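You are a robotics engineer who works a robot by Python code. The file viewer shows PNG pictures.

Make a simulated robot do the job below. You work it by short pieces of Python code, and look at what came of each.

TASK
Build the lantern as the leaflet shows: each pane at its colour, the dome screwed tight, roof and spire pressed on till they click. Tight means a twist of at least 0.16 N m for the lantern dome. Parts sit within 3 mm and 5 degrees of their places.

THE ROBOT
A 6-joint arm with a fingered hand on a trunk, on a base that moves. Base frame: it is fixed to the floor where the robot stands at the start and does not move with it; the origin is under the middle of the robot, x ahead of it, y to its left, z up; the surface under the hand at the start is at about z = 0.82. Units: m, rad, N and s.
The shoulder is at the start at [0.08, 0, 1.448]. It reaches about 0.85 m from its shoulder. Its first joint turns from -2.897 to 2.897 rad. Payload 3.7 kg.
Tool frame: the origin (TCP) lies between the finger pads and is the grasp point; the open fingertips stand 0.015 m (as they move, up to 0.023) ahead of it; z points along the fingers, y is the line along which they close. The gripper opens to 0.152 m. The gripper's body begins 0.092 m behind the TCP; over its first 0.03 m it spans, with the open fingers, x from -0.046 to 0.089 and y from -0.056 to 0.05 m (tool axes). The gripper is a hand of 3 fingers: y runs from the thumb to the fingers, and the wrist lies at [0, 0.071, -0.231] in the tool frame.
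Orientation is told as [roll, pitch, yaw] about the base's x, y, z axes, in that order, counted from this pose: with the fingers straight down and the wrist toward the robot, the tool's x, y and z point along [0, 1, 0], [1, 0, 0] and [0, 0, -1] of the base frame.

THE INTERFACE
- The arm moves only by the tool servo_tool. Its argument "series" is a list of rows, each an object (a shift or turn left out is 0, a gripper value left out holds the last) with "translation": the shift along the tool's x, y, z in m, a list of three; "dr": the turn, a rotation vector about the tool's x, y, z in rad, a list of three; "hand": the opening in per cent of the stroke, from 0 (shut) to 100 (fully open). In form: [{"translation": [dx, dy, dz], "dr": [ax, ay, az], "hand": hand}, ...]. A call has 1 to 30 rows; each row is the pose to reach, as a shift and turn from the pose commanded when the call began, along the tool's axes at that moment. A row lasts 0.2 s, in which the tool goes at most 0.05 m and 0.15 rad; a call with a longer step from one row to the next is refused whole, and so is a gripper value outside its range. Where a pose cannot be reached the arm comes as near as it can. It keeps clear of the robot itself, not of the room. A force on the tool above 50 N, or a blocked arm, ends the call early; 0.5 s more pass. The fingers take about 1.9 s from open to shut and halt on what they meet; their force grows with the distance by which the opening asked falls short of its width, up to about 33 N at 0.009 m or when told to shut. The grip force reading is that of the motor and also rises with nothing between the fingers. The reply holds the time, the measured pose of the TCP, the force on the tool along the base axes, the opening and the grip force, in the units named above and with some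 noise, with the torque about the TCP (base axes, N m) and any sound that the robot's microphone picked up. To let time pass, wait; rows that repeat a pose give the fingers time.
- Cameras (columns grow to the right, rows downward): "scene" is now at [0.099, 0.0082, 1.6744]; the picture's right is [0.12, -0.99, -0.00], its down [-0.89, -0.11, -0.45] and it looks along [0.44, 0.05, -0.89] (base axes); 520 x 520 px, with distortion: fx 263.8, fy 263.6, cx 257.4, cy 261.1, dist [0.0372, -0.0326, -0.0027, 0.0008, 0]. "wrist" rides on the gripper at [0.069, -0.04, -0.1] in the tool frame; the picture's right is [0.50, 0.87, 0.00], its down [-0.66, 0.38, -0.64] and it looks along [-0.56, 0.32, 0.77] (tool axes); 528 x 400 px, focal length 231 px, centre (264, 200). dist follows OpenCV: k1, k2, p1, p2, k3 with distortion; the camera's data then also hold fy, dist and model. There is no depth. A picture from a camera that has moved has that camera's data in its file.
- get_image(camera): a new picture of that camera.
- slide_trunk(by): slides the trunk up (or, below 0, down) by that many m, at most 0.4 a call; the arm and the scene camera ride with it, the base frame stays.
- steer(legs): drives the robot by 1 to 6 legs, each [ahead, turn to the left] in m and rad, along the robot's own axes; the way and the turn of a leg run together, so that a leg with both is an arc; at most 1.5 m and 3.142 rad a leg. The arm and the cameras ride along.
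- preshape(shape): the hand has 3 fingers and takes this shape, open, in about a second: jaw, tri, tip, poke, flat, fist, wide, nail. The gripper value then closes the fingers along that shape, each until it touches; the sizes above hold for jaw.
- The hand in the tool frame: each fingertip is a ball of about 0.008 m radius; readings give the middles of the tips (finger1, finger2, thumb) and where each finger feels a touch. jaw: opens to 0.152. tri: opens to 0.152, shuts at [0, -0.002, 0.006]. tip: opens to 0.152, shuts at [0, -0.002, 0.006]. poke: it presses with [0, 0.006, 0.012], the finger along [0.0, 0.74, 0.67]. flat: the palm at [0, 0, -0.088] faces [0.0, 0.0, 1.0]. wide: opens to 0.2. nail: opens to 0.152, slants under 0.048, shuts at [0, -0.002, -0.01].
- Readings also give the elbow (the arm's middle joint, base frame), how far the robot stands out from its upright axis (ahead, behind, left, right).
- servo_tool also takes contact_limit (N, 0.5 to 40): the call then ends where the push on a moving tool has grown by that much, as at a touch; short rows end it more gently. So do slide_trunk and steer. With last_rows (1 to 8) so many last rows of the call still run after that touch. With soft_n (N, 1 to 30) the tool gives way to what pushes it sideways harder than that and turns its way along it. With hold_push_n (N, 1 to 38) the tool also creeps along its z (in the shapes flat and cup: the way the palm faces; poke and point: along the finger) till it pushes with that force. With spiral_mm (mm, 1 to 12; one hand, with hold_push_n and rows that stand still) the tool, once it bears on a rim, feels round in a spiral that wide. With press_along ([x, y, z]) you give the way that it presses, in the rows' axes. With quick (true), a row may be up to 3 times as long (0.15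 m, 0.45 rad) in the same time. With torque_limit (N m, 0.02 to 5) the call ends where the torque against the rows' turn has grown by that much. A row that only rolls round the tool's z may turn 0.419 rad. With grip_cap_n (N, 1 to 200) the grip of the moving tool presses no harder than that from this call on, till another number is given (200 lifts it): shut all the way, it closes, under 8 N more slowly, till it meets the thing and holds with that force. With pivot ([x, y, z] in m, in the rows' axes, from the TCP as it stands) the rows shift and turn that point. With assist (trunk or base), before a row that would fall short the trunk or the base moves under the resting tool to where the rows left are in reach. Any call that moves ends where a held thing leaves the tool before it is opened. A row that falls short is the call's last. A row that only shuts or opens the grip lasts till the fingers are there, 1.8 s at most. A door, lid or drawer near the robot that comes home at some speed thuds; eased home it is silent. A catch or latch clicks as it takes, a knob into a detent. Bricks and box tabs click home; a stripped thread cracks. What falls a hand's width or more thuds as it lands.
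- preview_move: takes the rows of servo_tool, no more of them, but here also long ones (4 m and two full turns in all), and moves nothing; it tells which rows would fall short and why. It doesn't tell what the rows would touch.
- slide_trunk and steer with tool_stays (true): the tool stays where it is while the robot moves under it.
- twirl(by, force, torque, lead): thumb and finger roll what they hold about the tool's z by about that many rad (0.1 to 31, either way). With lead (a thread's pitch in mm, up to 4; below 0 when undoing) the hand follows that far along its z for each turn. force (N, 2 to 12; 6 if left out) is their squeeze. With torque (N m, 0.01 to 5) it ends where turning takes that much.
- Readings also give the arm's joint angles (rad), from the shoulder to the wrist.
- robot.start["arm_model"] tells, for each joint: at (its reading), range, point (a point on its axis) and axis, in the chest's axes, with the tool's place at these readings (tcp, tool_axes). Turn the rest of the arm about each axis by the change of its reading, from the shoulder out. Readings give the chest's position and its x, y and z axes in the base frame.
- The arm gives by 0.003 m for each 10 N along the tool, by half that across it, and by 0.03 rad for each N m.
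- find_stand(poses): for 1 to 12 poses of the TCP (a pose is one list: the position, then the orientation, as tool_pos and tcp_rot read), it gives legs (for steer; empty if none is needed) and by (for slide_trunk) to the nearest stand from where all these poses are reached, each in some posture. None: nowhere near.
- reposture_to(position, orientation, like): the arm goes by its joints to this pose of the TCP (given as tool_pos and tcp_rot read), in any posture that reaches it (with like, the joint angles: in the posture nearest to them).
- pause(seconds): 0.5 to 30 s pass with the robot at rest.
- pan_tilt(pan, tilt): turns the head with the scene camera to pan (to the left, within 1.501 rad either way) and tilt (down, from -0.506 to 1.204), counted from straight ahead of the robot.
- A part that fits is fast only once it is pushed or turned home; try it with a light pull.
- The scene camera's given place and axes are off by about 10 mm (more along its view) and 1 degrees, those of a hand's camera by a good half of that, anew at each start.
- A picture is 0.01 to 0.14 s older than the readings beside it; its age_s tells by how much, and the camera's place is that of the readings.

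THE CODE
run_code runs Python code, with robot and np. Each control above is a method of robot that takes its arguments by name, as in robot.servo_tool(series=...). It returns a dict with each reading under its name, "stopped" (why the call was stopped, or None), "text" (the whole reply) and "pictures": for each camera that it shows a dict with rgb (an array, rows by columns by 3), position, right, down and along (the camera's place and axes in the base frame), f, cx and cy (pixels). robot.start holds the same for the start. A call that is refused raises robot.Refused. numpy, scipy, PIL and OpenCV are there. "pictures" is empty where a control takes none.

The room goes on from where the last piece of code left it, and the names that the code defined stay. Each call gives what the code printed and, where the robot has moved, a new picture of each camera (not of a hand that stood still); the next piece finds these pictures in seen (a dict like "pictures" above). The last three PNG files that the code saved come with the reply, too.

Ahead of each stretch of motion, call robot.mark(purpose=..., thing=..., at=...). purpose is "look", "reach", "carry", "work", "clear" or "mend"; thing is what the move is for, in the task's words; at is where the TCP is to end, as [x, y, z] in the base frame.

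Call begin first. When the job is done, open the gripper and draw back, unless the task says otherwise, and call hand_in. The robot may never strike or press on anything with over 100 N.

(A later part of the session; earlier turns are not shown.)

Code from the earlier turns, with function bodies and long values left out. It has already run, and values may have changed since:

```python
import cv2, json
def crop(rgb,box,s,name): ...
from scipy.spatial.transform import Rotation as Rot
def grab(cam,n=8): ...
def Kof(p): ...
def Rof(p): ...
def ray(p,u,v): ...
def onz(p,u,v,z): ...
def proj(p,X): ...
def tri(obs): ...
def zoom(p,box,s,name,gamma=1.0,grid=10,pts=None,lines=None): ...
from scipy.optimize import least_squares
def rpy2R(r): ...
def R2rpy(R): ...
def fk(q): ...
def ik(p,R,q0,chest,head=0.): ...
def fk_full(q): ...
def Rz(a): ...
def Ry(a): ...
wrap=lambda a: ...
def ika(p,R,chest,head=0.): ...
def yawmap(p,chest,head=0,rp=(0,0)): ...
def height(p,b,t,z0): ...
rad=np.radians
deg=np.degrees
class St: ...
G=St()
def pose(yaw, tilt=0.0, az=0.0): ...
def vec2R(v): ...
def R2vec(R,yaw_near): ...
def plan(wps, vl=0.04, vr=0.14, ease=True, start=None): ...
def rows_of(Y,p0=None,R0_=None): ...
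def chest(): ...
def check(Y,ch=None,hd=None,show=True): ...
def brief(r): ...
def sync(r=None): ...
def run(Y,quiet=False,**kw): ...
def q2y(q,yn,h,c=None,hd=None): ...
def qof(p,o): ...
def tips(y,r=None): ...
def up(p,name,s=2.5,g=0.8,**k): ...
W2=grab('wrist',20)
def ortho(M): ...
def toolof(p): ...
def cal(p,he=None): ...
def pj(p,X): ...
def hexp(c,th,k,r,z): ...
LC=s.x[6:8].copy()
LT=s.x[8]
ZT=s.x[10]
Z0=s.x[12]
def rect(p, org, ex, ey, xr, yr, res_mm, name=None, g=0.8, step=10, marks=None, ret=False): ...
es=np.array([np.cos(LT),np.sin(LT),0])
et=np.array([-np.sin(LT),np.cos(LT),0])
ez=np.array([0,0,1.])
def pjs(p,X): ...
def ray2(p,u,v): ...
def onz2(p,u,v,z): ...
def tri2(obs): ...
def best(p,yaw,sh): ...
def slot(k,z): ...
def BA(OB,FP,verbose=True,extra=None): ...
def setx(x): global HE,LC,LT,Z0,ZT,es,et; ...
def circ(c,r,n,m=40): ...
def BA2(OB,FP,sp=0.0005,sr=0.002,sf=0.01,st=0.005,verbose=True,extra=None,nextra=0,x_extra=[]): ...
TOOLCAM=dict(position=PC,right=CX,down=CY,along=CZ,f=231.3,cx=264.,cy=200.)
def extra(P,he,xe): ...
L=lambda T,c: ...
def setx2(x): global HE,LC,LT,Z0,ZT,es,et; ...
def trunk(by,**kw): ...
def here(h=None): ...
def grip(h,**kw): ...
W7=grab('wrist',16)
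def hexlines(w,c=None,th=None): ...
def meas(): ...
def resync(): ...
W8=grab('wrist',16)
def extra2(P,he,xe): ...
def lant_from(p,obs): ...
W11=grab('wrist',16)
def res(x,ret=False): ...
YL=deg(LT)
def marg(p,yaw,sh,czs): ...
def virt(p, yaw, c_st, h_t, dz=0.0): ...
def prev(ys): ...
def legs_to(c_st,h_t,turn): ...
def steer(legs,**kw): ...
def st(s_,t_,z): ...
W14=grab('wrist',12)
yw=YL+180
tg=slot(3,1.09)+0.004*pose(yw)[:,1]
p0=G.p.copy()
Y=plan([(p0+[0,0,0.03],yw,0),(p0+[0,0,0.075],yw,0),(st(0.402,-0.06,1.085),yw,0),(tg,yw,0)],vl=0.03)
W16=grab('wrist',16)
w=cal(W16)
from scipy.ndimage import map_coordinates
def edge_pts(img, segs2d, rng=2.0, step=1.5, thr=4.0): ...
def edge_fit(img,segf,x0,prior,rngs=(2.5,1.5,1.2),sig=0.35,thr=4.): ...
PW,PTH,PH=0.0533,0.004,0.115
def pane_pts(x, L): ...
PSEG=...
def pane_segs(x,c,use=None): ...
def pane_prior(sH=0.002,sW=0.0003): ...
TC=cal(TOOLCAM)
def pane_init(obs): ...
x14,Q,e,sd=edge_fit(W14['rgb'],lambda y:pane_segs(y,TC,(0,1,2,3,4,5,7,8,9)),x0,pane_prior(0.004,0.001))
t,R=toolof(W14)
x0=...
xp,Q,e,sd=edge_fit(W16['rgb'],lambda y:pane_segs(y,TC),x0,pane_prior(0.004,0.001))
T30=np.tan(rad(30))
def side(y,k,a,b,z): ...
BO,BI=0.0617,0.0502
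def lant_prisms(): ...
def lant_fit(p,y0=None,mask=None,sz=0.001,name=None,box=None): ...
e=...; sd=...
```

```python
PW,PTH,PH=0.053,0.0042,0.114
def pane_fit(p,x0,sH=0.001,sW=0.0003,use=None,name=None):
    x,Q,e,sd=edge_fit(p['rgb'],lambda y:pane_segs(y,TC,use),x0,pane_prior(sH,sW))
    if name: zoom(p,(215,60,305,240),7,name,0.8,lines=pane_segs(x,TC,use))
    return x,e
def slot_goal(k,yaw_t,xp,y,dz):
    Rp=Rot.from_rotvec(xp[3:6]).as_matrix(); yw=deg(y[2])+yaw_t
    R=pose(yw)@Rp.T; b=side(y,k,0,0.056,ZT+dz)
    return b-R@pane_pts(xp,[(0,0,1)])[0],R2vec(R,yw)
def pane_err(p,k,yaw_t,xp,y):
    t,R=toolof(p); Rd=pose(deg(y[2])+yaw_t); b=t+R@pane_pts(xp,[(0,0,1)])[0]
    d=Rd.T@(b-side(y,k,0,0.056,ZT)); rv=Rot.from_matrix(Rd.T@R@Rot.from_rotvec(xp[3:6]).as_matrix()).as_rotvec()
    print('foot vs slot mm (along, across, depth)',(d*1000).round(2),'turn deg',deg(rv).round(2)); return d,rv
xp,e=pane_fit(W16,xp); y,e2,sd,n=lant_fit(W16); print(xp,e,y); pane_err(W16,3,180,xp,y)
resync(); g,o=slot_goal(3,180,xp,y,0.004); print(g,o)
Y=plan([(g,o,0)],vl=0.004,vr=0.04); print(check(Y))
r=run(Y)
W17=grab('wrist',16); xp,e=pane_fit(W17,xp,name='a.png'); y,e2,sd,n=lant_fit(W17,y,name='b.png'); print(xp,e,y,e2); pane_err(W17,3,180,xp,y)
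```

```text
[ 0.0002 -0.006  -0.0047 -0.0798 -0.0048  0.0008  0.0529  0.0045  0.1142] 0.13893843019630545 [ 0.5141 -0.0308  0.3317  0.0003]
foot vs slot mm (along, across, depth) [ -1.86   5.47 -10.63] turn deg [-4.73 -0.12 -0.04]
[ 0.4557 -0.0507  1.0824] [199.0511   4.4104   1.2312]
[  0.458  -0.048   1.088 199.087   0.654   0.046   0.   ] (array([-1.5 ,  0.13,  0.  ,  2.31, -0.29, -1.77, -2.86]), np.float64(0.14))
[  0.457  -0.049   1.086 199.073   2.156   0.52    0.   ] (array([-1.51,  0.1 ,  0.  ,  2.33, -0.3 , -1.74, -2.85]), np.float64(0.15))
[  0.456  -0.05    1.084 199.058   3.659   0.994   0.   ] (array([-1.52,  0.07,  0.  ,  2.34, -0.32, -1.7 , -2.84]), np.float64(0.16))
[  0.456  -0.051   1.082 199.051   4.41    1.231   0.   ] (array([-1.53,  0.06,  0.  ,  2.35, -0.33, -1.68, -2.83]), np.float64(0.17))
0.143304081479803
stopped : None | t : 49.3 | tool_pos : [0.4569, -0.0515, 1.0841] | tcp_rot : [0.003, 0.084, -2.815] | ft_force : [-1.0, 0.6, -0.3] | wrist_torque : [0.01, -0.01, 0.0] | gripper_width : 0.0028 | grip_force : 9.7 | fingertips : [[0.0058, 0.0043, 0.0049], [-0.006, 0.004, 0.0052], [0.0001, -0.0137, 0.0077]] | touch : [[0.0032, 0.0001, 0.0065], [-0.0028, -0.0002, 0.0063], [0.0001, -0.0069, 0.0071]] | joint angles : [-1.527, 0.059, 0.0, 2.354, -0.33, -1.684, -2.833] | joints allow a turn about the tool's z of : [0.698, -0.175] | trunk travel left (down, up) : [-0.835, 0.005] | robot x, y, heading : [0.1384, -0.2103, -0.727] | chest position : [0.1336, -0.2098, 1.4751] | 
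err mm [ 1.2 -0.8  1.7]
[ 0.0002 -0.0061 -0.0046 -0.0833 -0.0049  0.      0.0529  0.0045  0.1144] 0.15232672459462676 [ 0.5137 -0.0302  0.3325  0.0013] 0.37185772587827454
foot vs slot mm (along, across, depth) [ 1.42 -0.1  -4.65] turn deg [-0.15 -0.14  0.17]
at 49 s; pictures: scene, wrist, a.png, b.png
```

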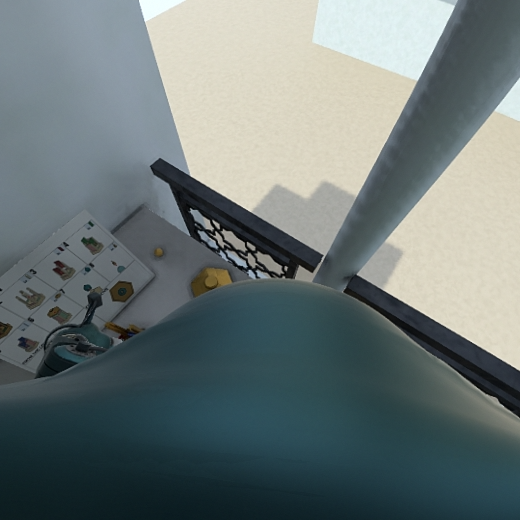

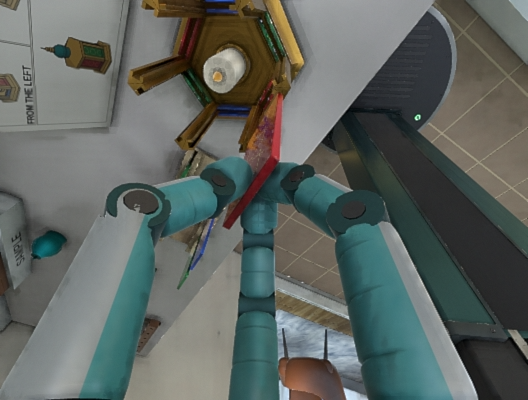

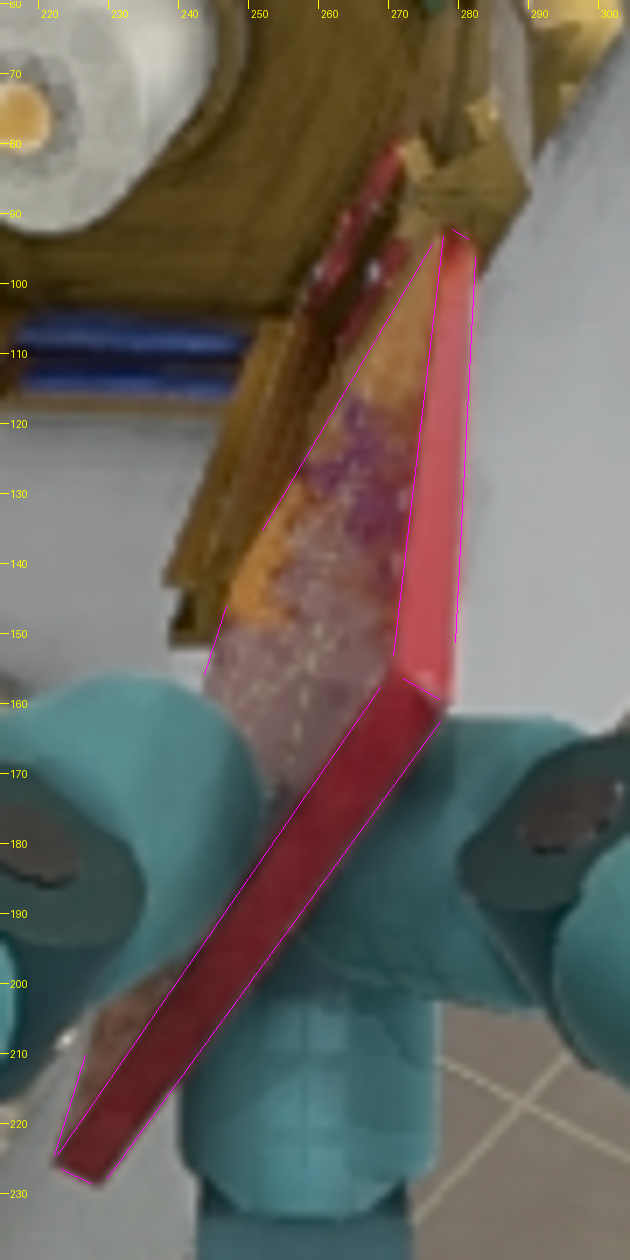

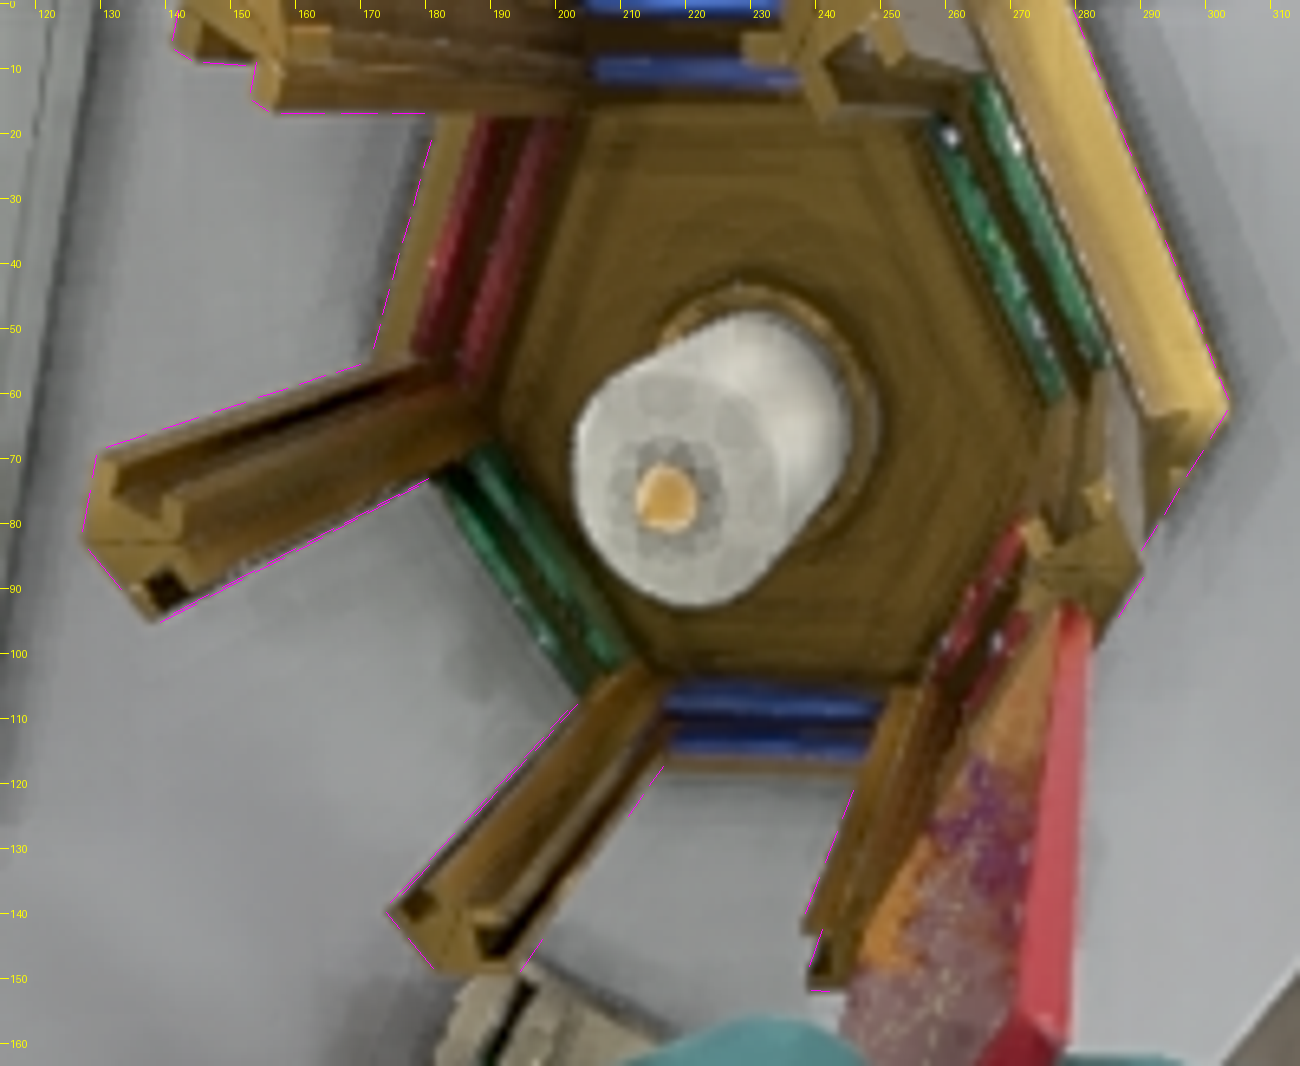

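```python
resync(); g,o=slot_goal(3,180,xp,y,0.0)
Y=np.array([np.r_[g+[0,0,dz],o,0] for dz in (0.0035,0.002,0.0005,-0.001,-0.003,-0.006,-0.010,-0.014)])
r=run(Y,contact_limit=2.5)
W18=grab('wrist',12); xp2,e=pane_fit(W18,xp,use=(0,1,2,3,4,5,6,8,9)); y2,e2,sd,n=lant_fit(W18,y); print(xp2,e,y2,e2); pane_err(W18,3,180,xp2,y2)
zoom(W18,(215,60,310,240),7,'a.png',0.8)
```

```text
stopped : None | t : 51.3 | tool_pos : [0.455, -0.0504, 1.0653] | tcp_rot : [0.003, 0.082, -2.815] | ft_force : [1.1, -0.2, 0.0] | wrist_torque : [0.0, -0.01, 0.01] | gripper_width : 0.0028 | grip_force : 9.9 | fingertips : [[0.0058, 0.0043, 0.0049], [-0.006, 0.004, 0.0052], [0.0001, -0.0137, 0.0077]] | touch : [[0.0034, 0.0004, 0.0057], [-0.0023, -0.0013, 0.0063], [0.0003, -0.0074, 0.0069]] | joint angles : [-1.534, 0.021, 0.0, 2.311, -0.333, -1.609, -2.801] | joints allow a turn about the tool's z of : [0.873, -0.175] | trunk travel left (down, up) : [-0.835, 0.005] | robot x, y, heading : [0.1384, -0.2103, -0.727] | chest position : [0.1335, -0.2099, 1.4752] | 
err mm [-0.3 -0.2 -0.3]
[-0.     -0.0059 -0.0046 -0.0632  0.012   0.0005  0.0529  0.0045  0.1144] 0.15093378264133742 [ 0.5148 -0.0297  0.3282  0.0004] 0.4064309698168465
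foot vs slot mm (along, across, depth) [ 1.28 -0.6  14.45] turn deg [1.09 0.8  0.06]
at 51 s; pictures: scene, wrist, a.png
```

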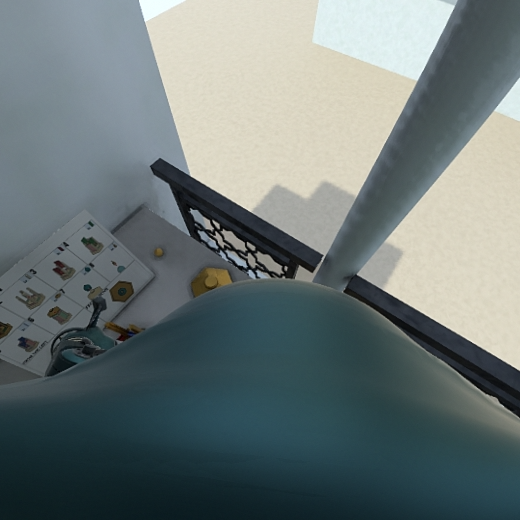

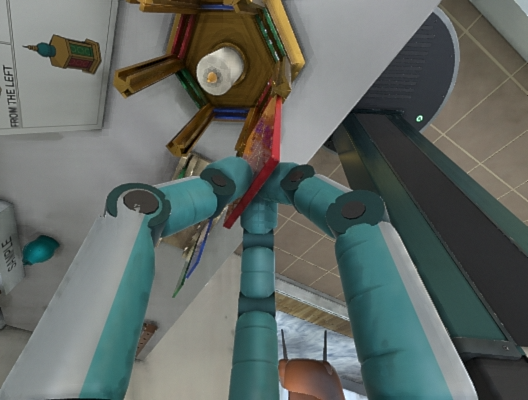

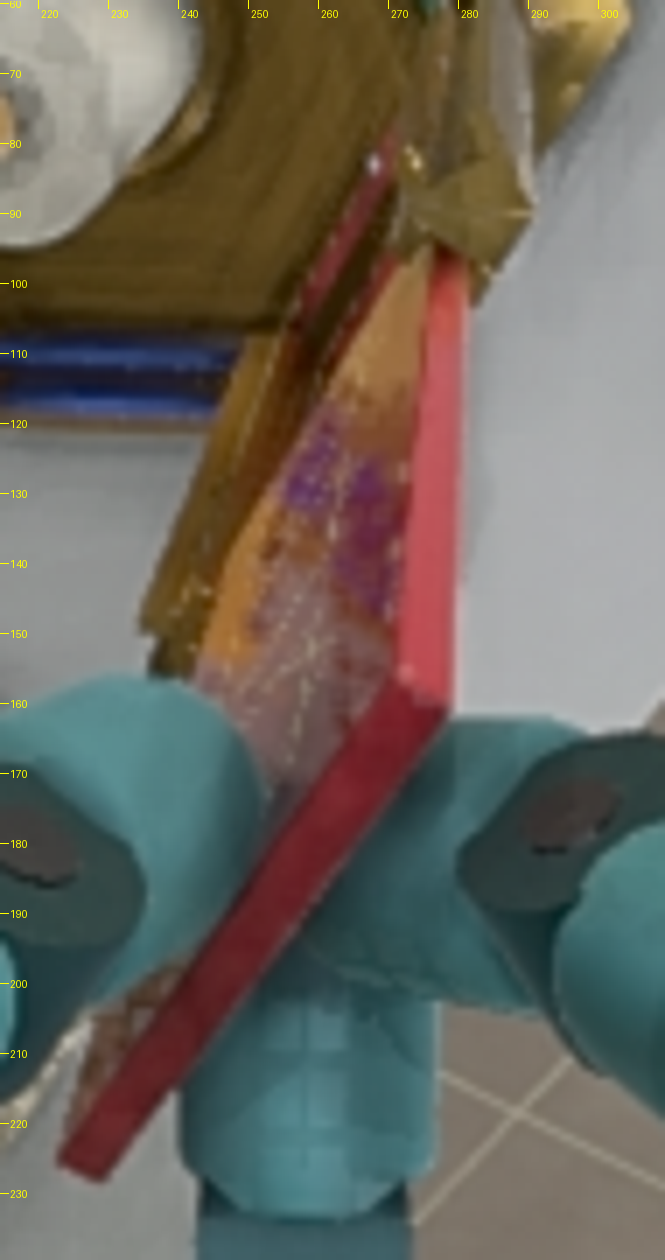

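```python
p=G.p-0.001*pose(YL+180)[:,1]
Y=np.array([np.r_[p[:2],z,o,0] for z in (1.05,1.03,1.01,0.99,0.975,0.969,0.965,0.962,0.959,0.956,0.953)]); print(check(Y,show=False))
r=run(Y,contact_limit=3.5)
W19=grab('wrist',12); xp2,e=pane_fit(W19,xp,use=(0,1,2,3)); y2,e2,sd,n=lant_fit(W19,y); print(xp2,e,y2,e2); t,R=toolof(W19); print('pane top',t+R@xp2[:3])
zoom(W19,(150,60,360,260),6,'a.png',0.8)
```

```text
0.21431179642907683
t: 56.3
tool_pos: [0.4578, -0.0494, 0.965]
tcp_rot: [0.003, 0.082, -2.815]
ft_force: [-0.2, -0.1, -0.1]
wrist_torque: [-0.02, -0.03, 0.02]
gripper_width: 0.0041
grip_force: 10.2
shape: jaw
fingertips: [[0.0058, 0.0043, 0.0049], [-0.0063, 0.0037, 0.0052], [0.0001, -0.0137, 0.0077]]
touch: [-, -, [-0.0002, -0.0074, 0.0055]]
joint angles: [-1.531, -0.105, 0.0, 2.028, -0.351, -1.223, -2.667]
elbow: [0.1951, -0.2635, 1.134]
joints allow a turn about the tool's z of: [1.222, -0.175]
trunk travel left (down, up): [-0.835, 0.005]
robot x, y, heading: [0.1384, -0.2103, -0.727]
stands out: [0.268, 0.268, 0.388, 0.304]
chest position: [0.1335, -0.2099, 1.4751]
chest axes: [[0.7473, -0.6645, -0.0001], [0.6645, 0.7473, -0.0001], [0.0001, 0.0, 1.0]]
head pan, tilt: [0.12, 1.107]
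stopped in row 9: the force on the tool changed by as much as was asked; the commanded pose now lies on the row's line, as far along as the tool got
[ 0.0027 -0.0077 -0.0095 -0.1475  0.0233 -0.006   0.053   0.0045  0.114 ] 0.12461290854185798 [ 0.5147 -0.0286  0.3312  0.0011] 0.6196043665515409
pane top [ 0.464  -0.0489  0.975 ]
at 56 s; pictures: scene, wrist, a.png
```

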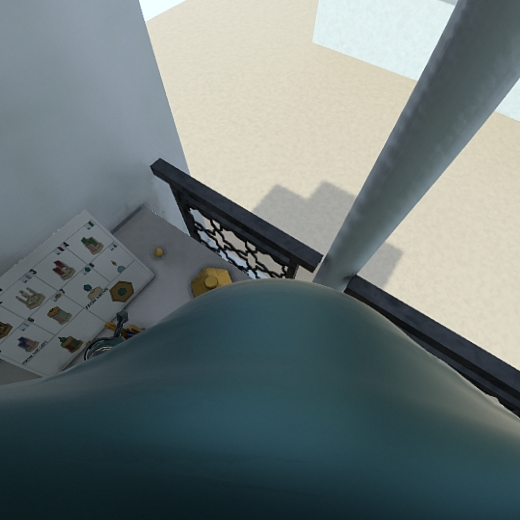

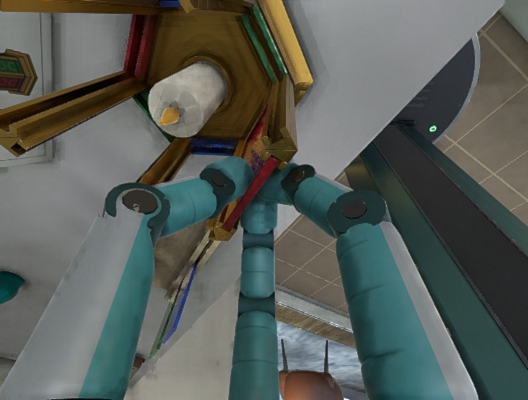

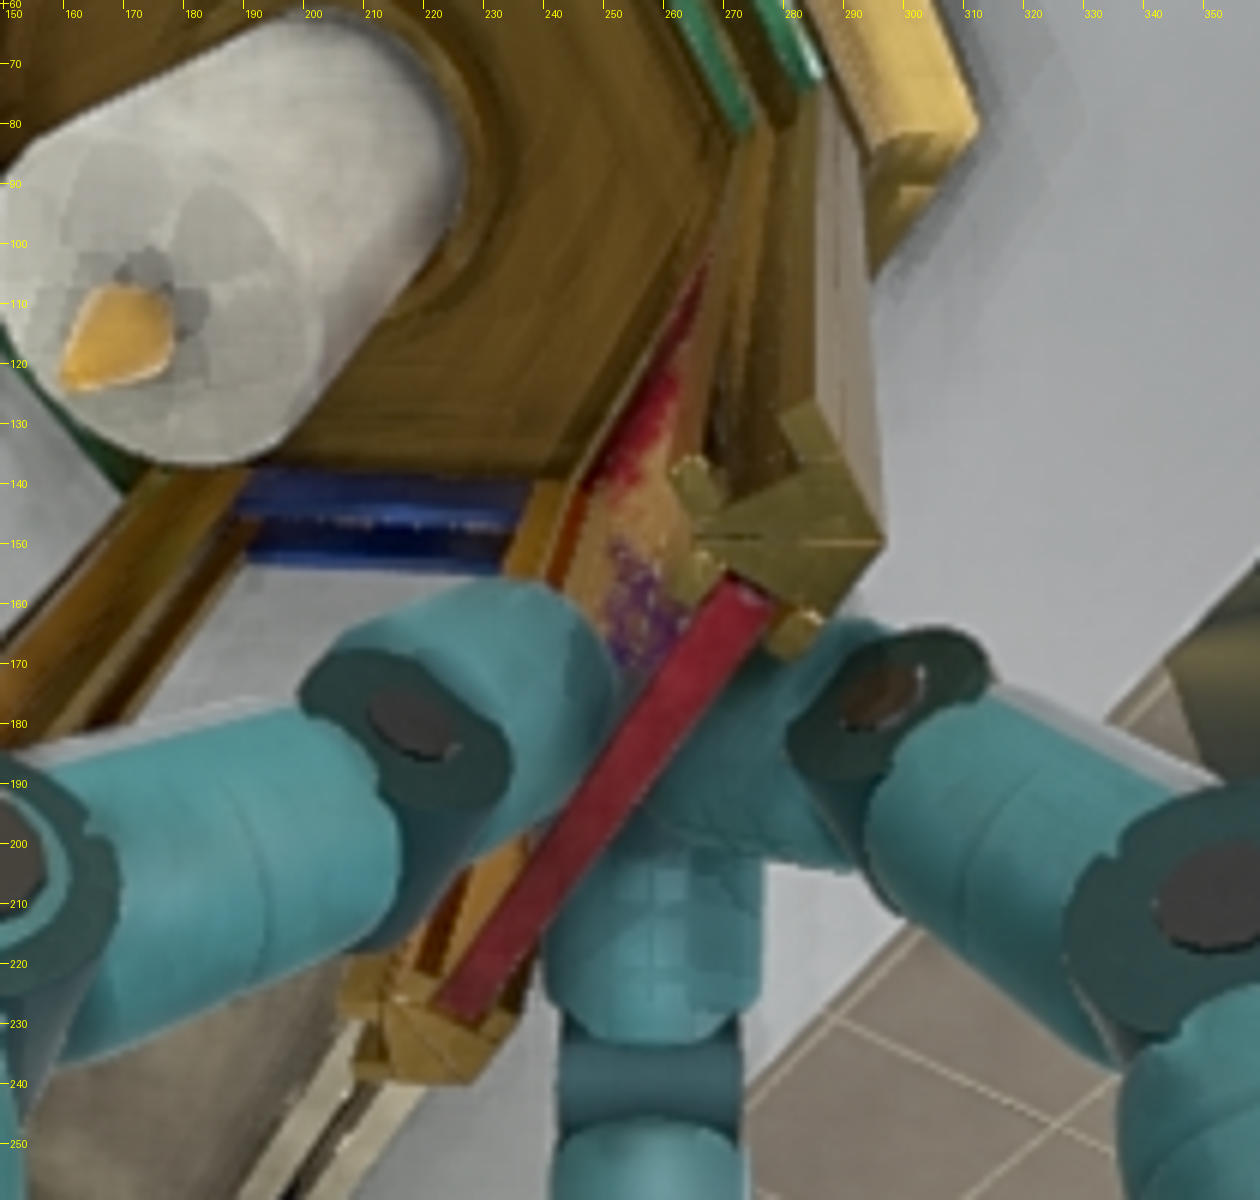

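```python
robot.mark(purpose='clear',thing='red pane',at=[G.p[0],G.p[1],1.01])
resync(); o=R2vec(G.R,G.yaw)
r=grip(12)
yw=YL+180
pk=st(0.4745,0.1615,0.943)+0.0035*pose(yw)[:,1]
Y=plan([(G.p+[0,0,0.03],o,13)],vl=0.02); r=run(Y,quiet=True)
W20=grab('wrist',8)
robot.mark(purpose='reach',thing='red pane',at=pk.tolist())
Y=plan([(st(0.43,-0.14,1.03),yw,22),(pk+[0,0,0.11],yw,25)]); print(check(Y,show=False))
r=run(Y)
W21=grab('wrist',12); w=cal(W21)
zoom(W20,(100,30,360,260),5,'a.png',0.8)
rect(w,st(0.436,0.0,0.947),-et,es,(-200,-40),(-60,60),0.125,'b.png',step=5); print(toolof(W21)[0]-pk)
```

```text
stopped : None | t : 57.2 | tool_pos : [0.4556, -0.0496, 0.9651] | tcp_rot : [0.003, 0.082, -2.815] | ft_force : [0.8, 0.0, -0.2] | mean force : [0.29, -0.46, -0.27] | wrist_torque : [-0.04, -0.03, -0.01] | gripper_width : 0.0187 | grip_force : 0.1 | fingertips : [[0.0152, 0.0091, 0.0059], [-0.016, 0.0086, 0.0059], [-0.0001, -0.0181, 0.0052]] | joint angles : [-1.534, -0.105, 0.0, 2.028, -0.354, -1.223, -2.663] | joints allow a turn about the tool's z of : [1.222, -0.175] | trunk travel left (down, up) : [-0.835, 0.005] | robot x, y, heading : [0.1383, -0.2103, -0.727] | chest position : [0.1332, -0.2098, 1.4752] | 
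err mm [-1.  -1.   0.2]
0.29715782990429007
stopped : None | t : 61.0 | tool_pos : [0.392, 0.3054, 1.0515] | tcp_rot : [0.0, 0.004, -2.815] | ft_force : [-0.3, 0.2, 0.8] | wrist_torque : [0.01, 0.01, 0.03] | gripper_width : 0.0373 | grip_force : 0.1 | fingertips : [[0.0232, 0.0121, 0.0052], [-0.0228, 0.0131, 0.0056], [0.0002, -0.0276, 0.006]] | joint angles : [-2.063, 0.953, 0.0, 0.66, -0.611, -1.257, -2.046] | joints allow a turn about the tool's z of : [0.175, -0.698] | trunk travel left (down, up) : [-0.835, 0.005] | robot x, y, heading : [0.1384, -0.2103, -0.727] | chest position : [0.1336, -0.2098, 1.4751] | 
err mm [-1.1 -0.2 -1.5]
[-0.0016  0.0011  0.1076]
at 61 s; pictures: scene, wrist, a.png, b.png
```

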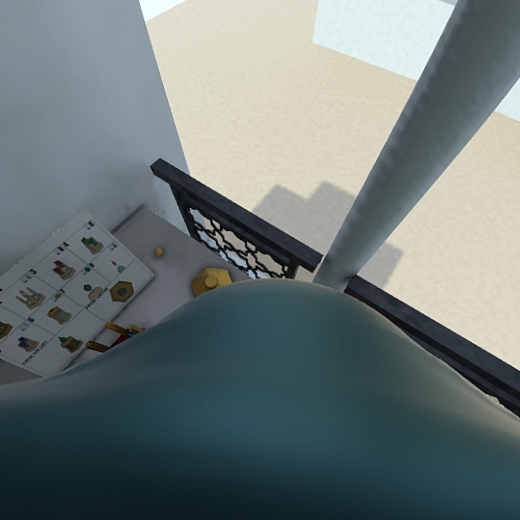

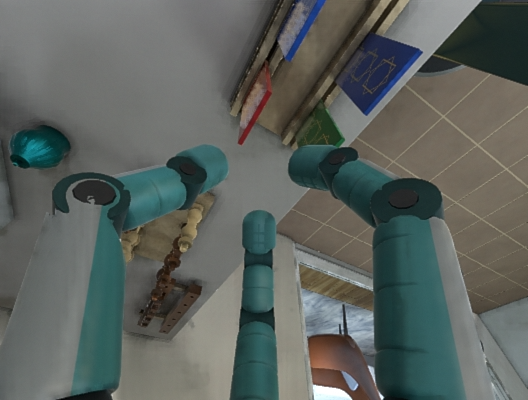

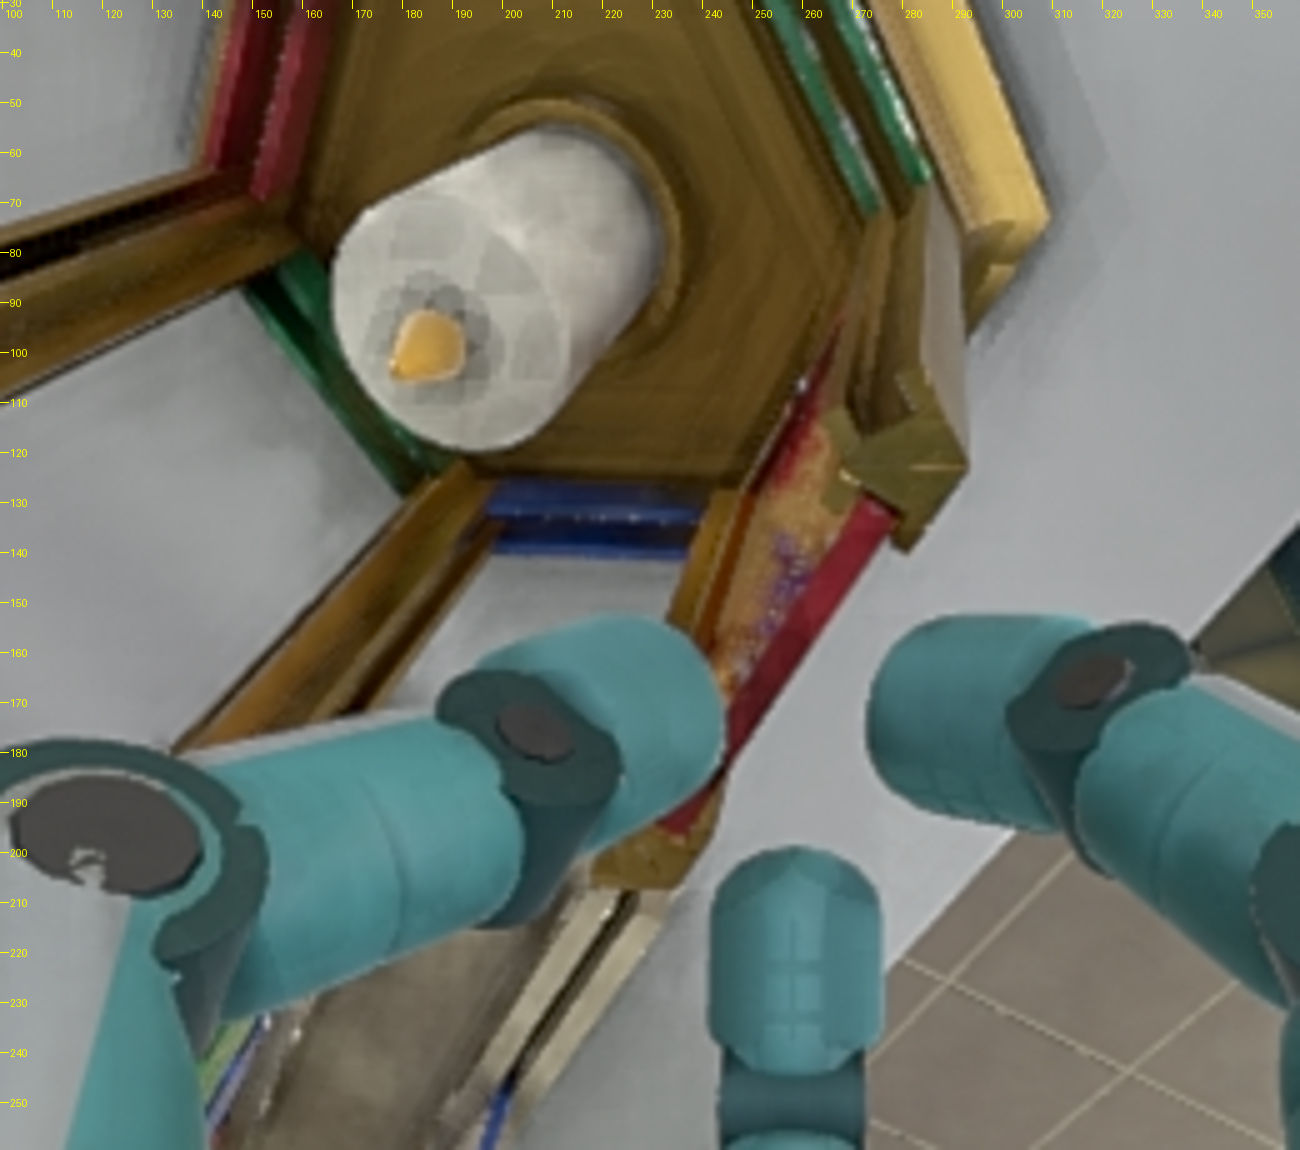

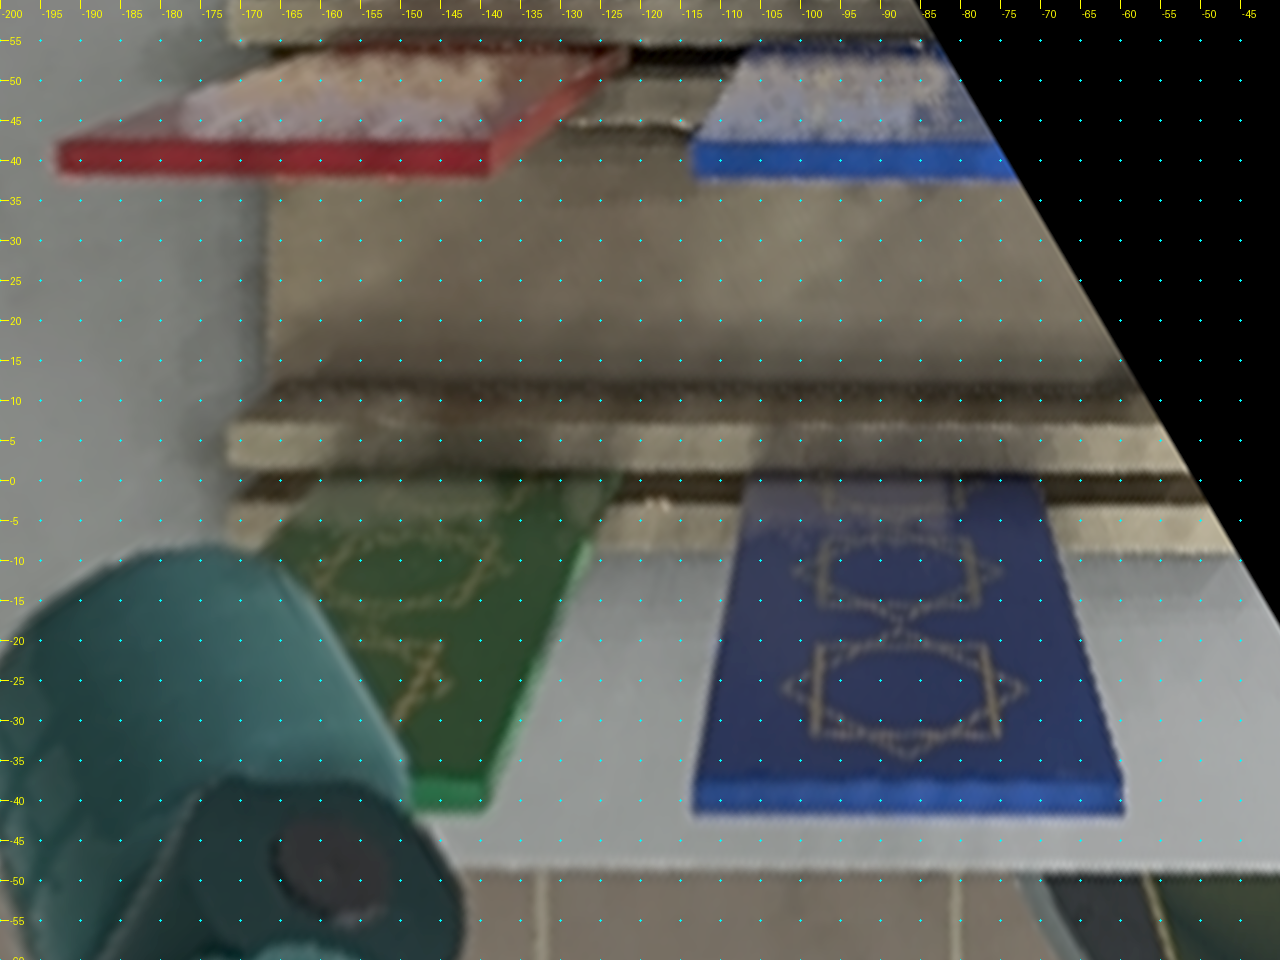

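```python
PH=0.117; PW=0.053; ZP=0.9475
XP0=np.array([0.0,-0.0055,-0.005,-0.08,0,0,PW,0.0044,PH])
def pick_goal(s_,t_):
    R=pose(YL+180)@Rot.from_rotvec([-0.08,0,0]).as_matrix().T
    return st(s_+0.0005,t_,ZP)-R@XP0[:3],R2vec(R,YL+180)
resync(); g,o=pick_goal(0.4763,0.1654); print(g,o)
Y=plan([(g+[0,0,0.09],o,25)],vl=0.01,vr=0.05); print(check(Y,show=False))
r=run(Y,quiet=True)
r=trunk(-0.09)
W22=grab('wrist',8)
x0=pane_init([((1,-1,0),(271.3,156.8)),((1,1,0),(278.8,159.2)),((-1,-1,0),(222.6,226)),((-1,1,0),(229,228.5)),((1,-1,1),(277.8,91.3)),((1,1,1),(281.7,93.7))])
zoom(W22,(190,60,330,250),6,'a.png',0.8,lines=pane_segs(XP0,TC)); print(toolof(W22)[0]-g)
```

```text
[0.3925 0.3095 0.9421] [198.9375   4.3356   1.4876]
0.5666702566870692
stopped : None | t : 64.0 | tool_pos : [0.3947, 0.3073, 0.9443] | tcp_rot : [-0.002, 0.079, -2.808] | ft_force : [-0.6, 0.5, 0.6] | wrist_torque : [0.0, 0.01, 0.0] | gripper_width : 0.0373 | grip_force : 0.1 | fingertips : [[0.0232, 0.0121, 0.0052], [-0.0228, 0.0131, 0.0056], [0.0002, -0.0276, 0.006]] | joint angles : [-2.087, 0.915, 0.0, 0.651, -0.702, -1.194, -1.972] | trunk travel left (down, up) : [-0.745, 0.095] | robot x, y, heading : [0.1384, -0.2103, -0.727] | chest position : [0.1349, -0.21, 1.386] | 
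[-0.0001 -0.001   0.0017]
at 64 s; pictures: scene, wrist, a.png
```

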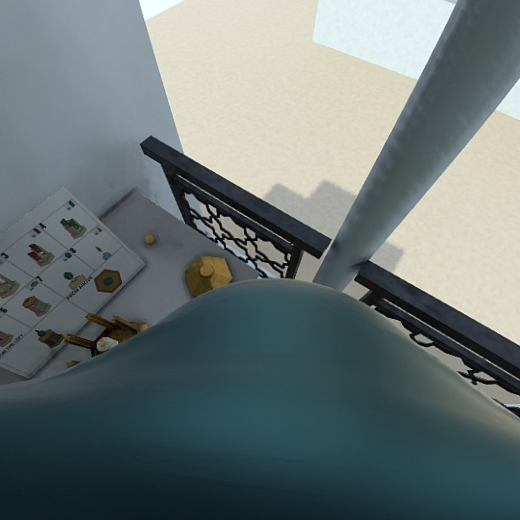

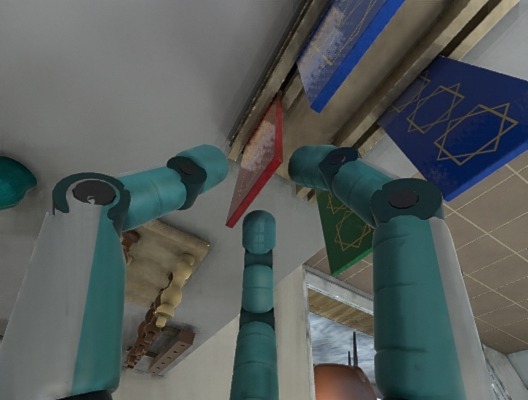

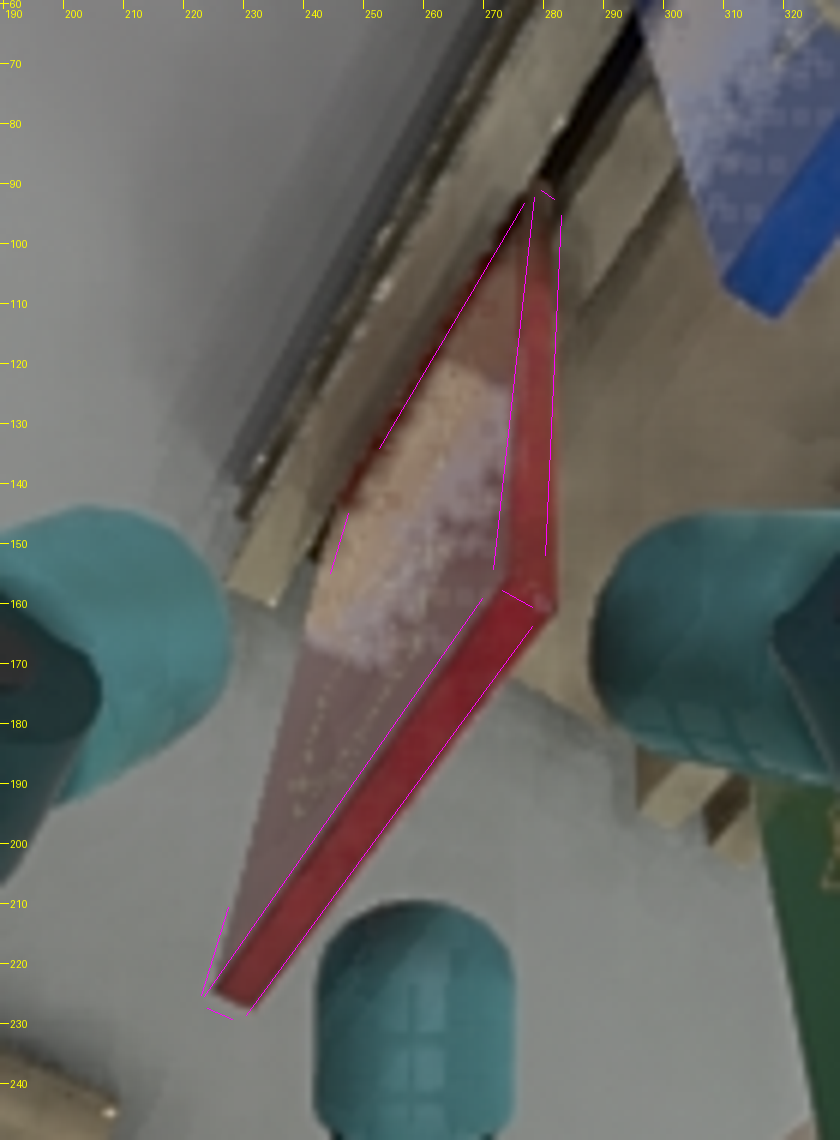

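```python
def pinch(dz=0.,d=(0,0,0)):
    p=G.p+[0,0,dz]+np.array(d); o=R2vec(G.R,G.yaw)
    r=run(np.array([np.r_[p,o,16],np.r_[p,o,0]]),grip_cap_n=10)
    if r['grip_force']<7: r=grip(0)
    return r
r=pinch(-0.0012)
y=np.array([0.5141,-0.0300,rad(19.0),0.0005])
g,o=slot_goal(0,180,XP0,y,0.009)
if r['grip_force']>7 and r['gripper_width']>0.0015:
    robot.mark(purpose='carry',thing='red pane',at=[g[0],g[1],0.965])
    r=trunk(0.093); resync(); p0=G.p.copy()
    Y=plan([(p0+[0,0,0.04],o,0),(st(0.49,0.09,1.092),o,0),(st(0.525,-0.1,1.097),o,0),(g,o,0)],vl=0.04); print(check(Y,show=False))
    r=run(Y)
    W23=grab('wrist',16); zoom(W23,(200,0,420,240),5,'a.png',0.8,lines=pane_segs(XP0,TC)+hexlines(cal(W23)))
```

```text
stopped : None | t : 65.6 | tool_pos : [0.3937, 0.308, 0.943] | tcp_rot : [0.0, 0.079, -2.808] | ft_force : [-0.2, 0.4, -0.3] | wrist_torque : [0.0, 0.02, -0.01] | gripper_width : 0.0043 | grip_force : 9.9 | fingertips : [[0.007, 0.004, 0.0066], [-0.0066, 0.0048, 0.0059], [0.0004, -0.0123, 0.0054]] | touch : [[0.0046, -0.001, 0.0056], [-0.0059, -0.0007, 0.0052], [0.0004, -0.0066, 0.0057]] | joint angles : [-2.087, 0.918, 0.0, 0.635, -0.705, -1.185, -1.963] | joints allow a turn about the tool's z of : [0.175, -0.698] | trunk travel left (down, up) : [-0.745, 0.095] | robot x, y, heading : [0.1384, -0.2103, -0.727] | chest position : [0.1351, -0.2097, 1.386] | 
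err mm [ 1.2 -1.5  1.3]
stopped : None | t : 67.2 | tool_pos : [0.3935, 0.3071, 1.0358] | tcp_rot : [-0.002, 0.079, -2.81] | ft_force : [0.1, 0.1, -0.6] | wrist_torque : [0.0, 0.01, -0.02] | gripper_width : 0.0035 | grip_force : 9.9 | fingertips : [[0.0055, 0.0039, 0.005], [-0.006, 0.0038, 0.0056], [-0.0006, -0.0131, 0.0075]] | touch : [[0.0046, 0.0001, 0.006], [-0.0042, 0.0003, 0.0063], [0.0006, -0.007, 0.0063]] | joint angles : [-2.086, 0.915, 0.0, 0.646, -0.703, -1.189, -1.969] | trunk travel left (down, up) : [-0.838, 0.002] | robot x, y, heading : [0.1384, -0.2103, -0.727] | chest position : [0.1341, -0.2097, 1.4774] | 
0.10165073421561477
stopped : None | t : 70.3 | tool_pos : [0.5612, -0.0144, 1.0926] | tcp_rot : [0.007, 0.082, -2.808] | ft_force : [0.5, 0.2, -0.3] | wrist_torque : [-0.03, 0.03, 0.02] | gripper_width : 0.0035 | grip_force : 10.5 | fingertips : [[0.0055, 0.0039, 0.005], [-0.006, 0.0038, 0.0056], [-0.0006, -0.0131, 0.0075]] | touch : [[0.0035, 0.0002, 0.0059], [-0.0028, 0.0004, 0.0057], [0.0002, -0.007, 0.0062]] | joint angles : [-1.389, 0.325, 0.0, 1.99, -0.234, -1.564, -2.906] | joints allow a turn about the tool's z of : [1.047, 0.0] | trunk travel left (down, up) : [-0.838, 0.002] | robot x, y, heading : [0.1384, -0.2103, -0.727] | chest position : [0.134, -0.2099, 1.4774] | 
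err mm [-1.  -1.   2.5]
at 70 s; pictures: scene, wrist, a.png
```

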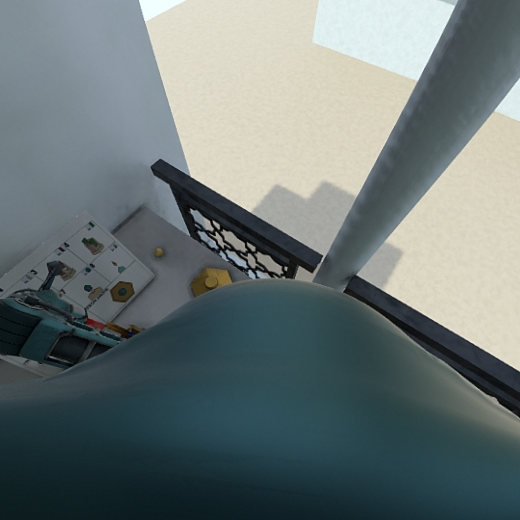

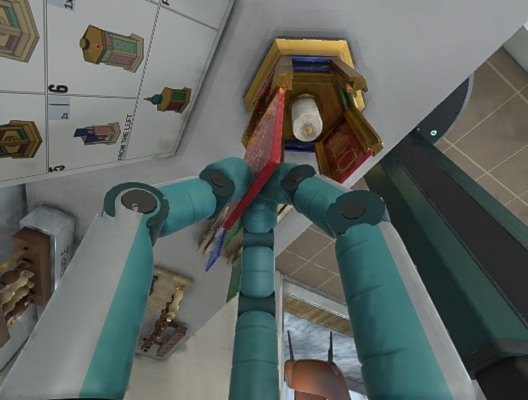

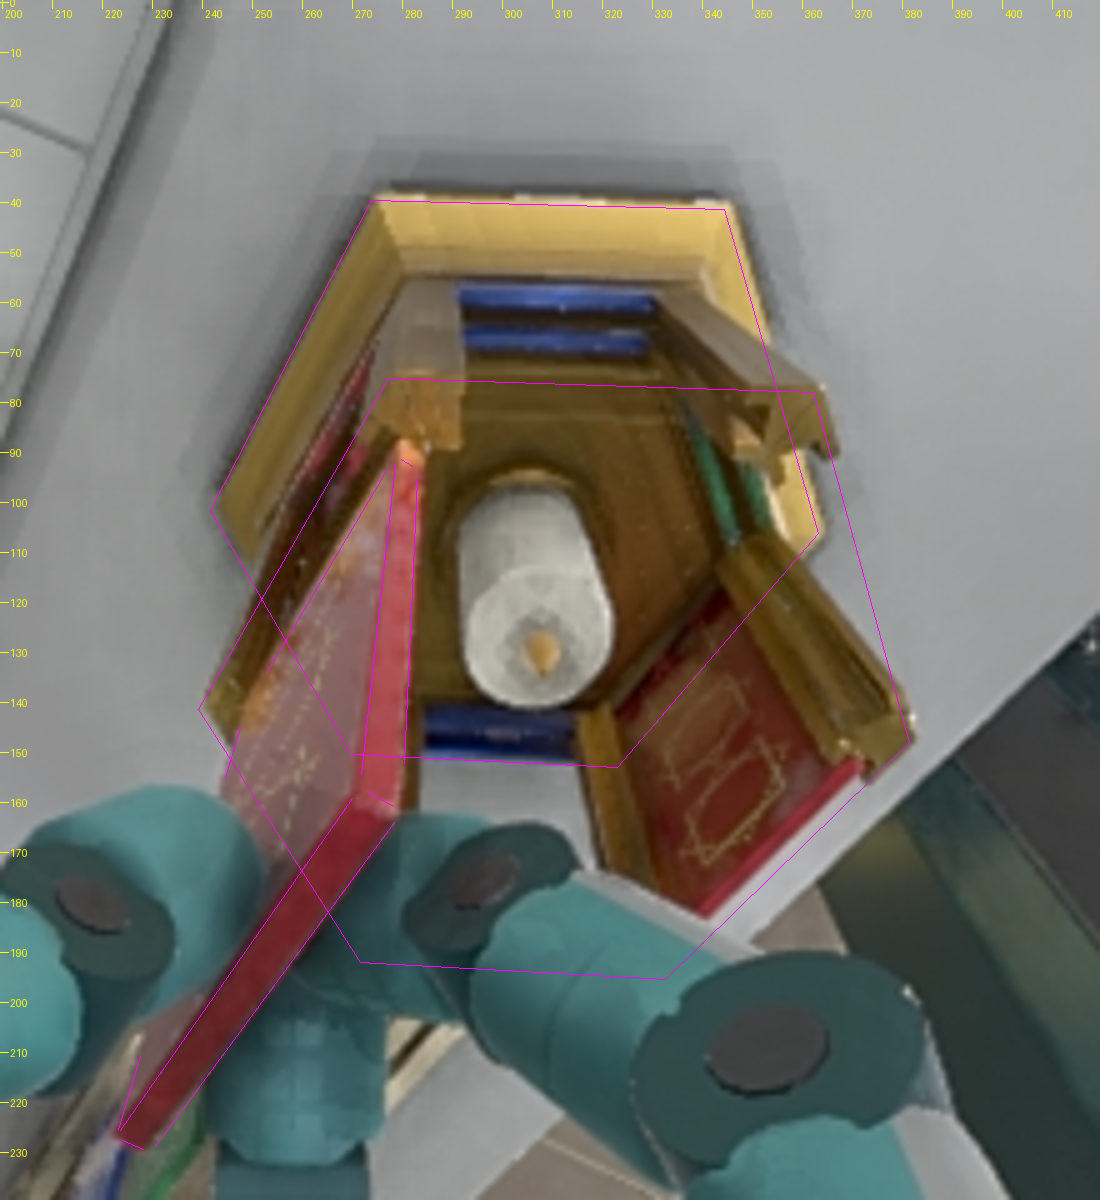

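```python
def pane_start(p,foot,top=None):
    top=top or [(271.3,157),(278.8,160),(222.6,226.3),(229,229)]
    return pane_init([((1,-1,0),top[0]),((1,1,0),top[1]),((-1,-1,0),top[2]),((-1,1,0),top[3]),((1,-1,1),foot[0]),((1,1,1),foot[1])])
x0=pane_start(W23,[(279.5,87),(283.7,89.5)],[(271,157.7),(278.6,162.5),(222.3,226.5),(228.5,229.5)])
xp,e=pane_fit(W23,x0,name='a.png'); y,e2,sd,n=lant_fit(W23,y,name='b.png'); print(xp,e,y,e2,n); pane_err(W23,0,180,xp,y)
```

```text
[-0.0009 -0.0058 -0.0052 -0.0763  0.0326 -0.0001  0.053   0.0049  0.117 ] 0.14059944343351455 [ 0.515  -0.0301  0.3268  0.0008] 0.34742711492677675 123
foot vs slot mm (along, across, depth) [  3.27   2.18 -11.23] turn deg [ 0.28  2.28 -0.48]
at 70 s; pictures: a.png, b.png
```

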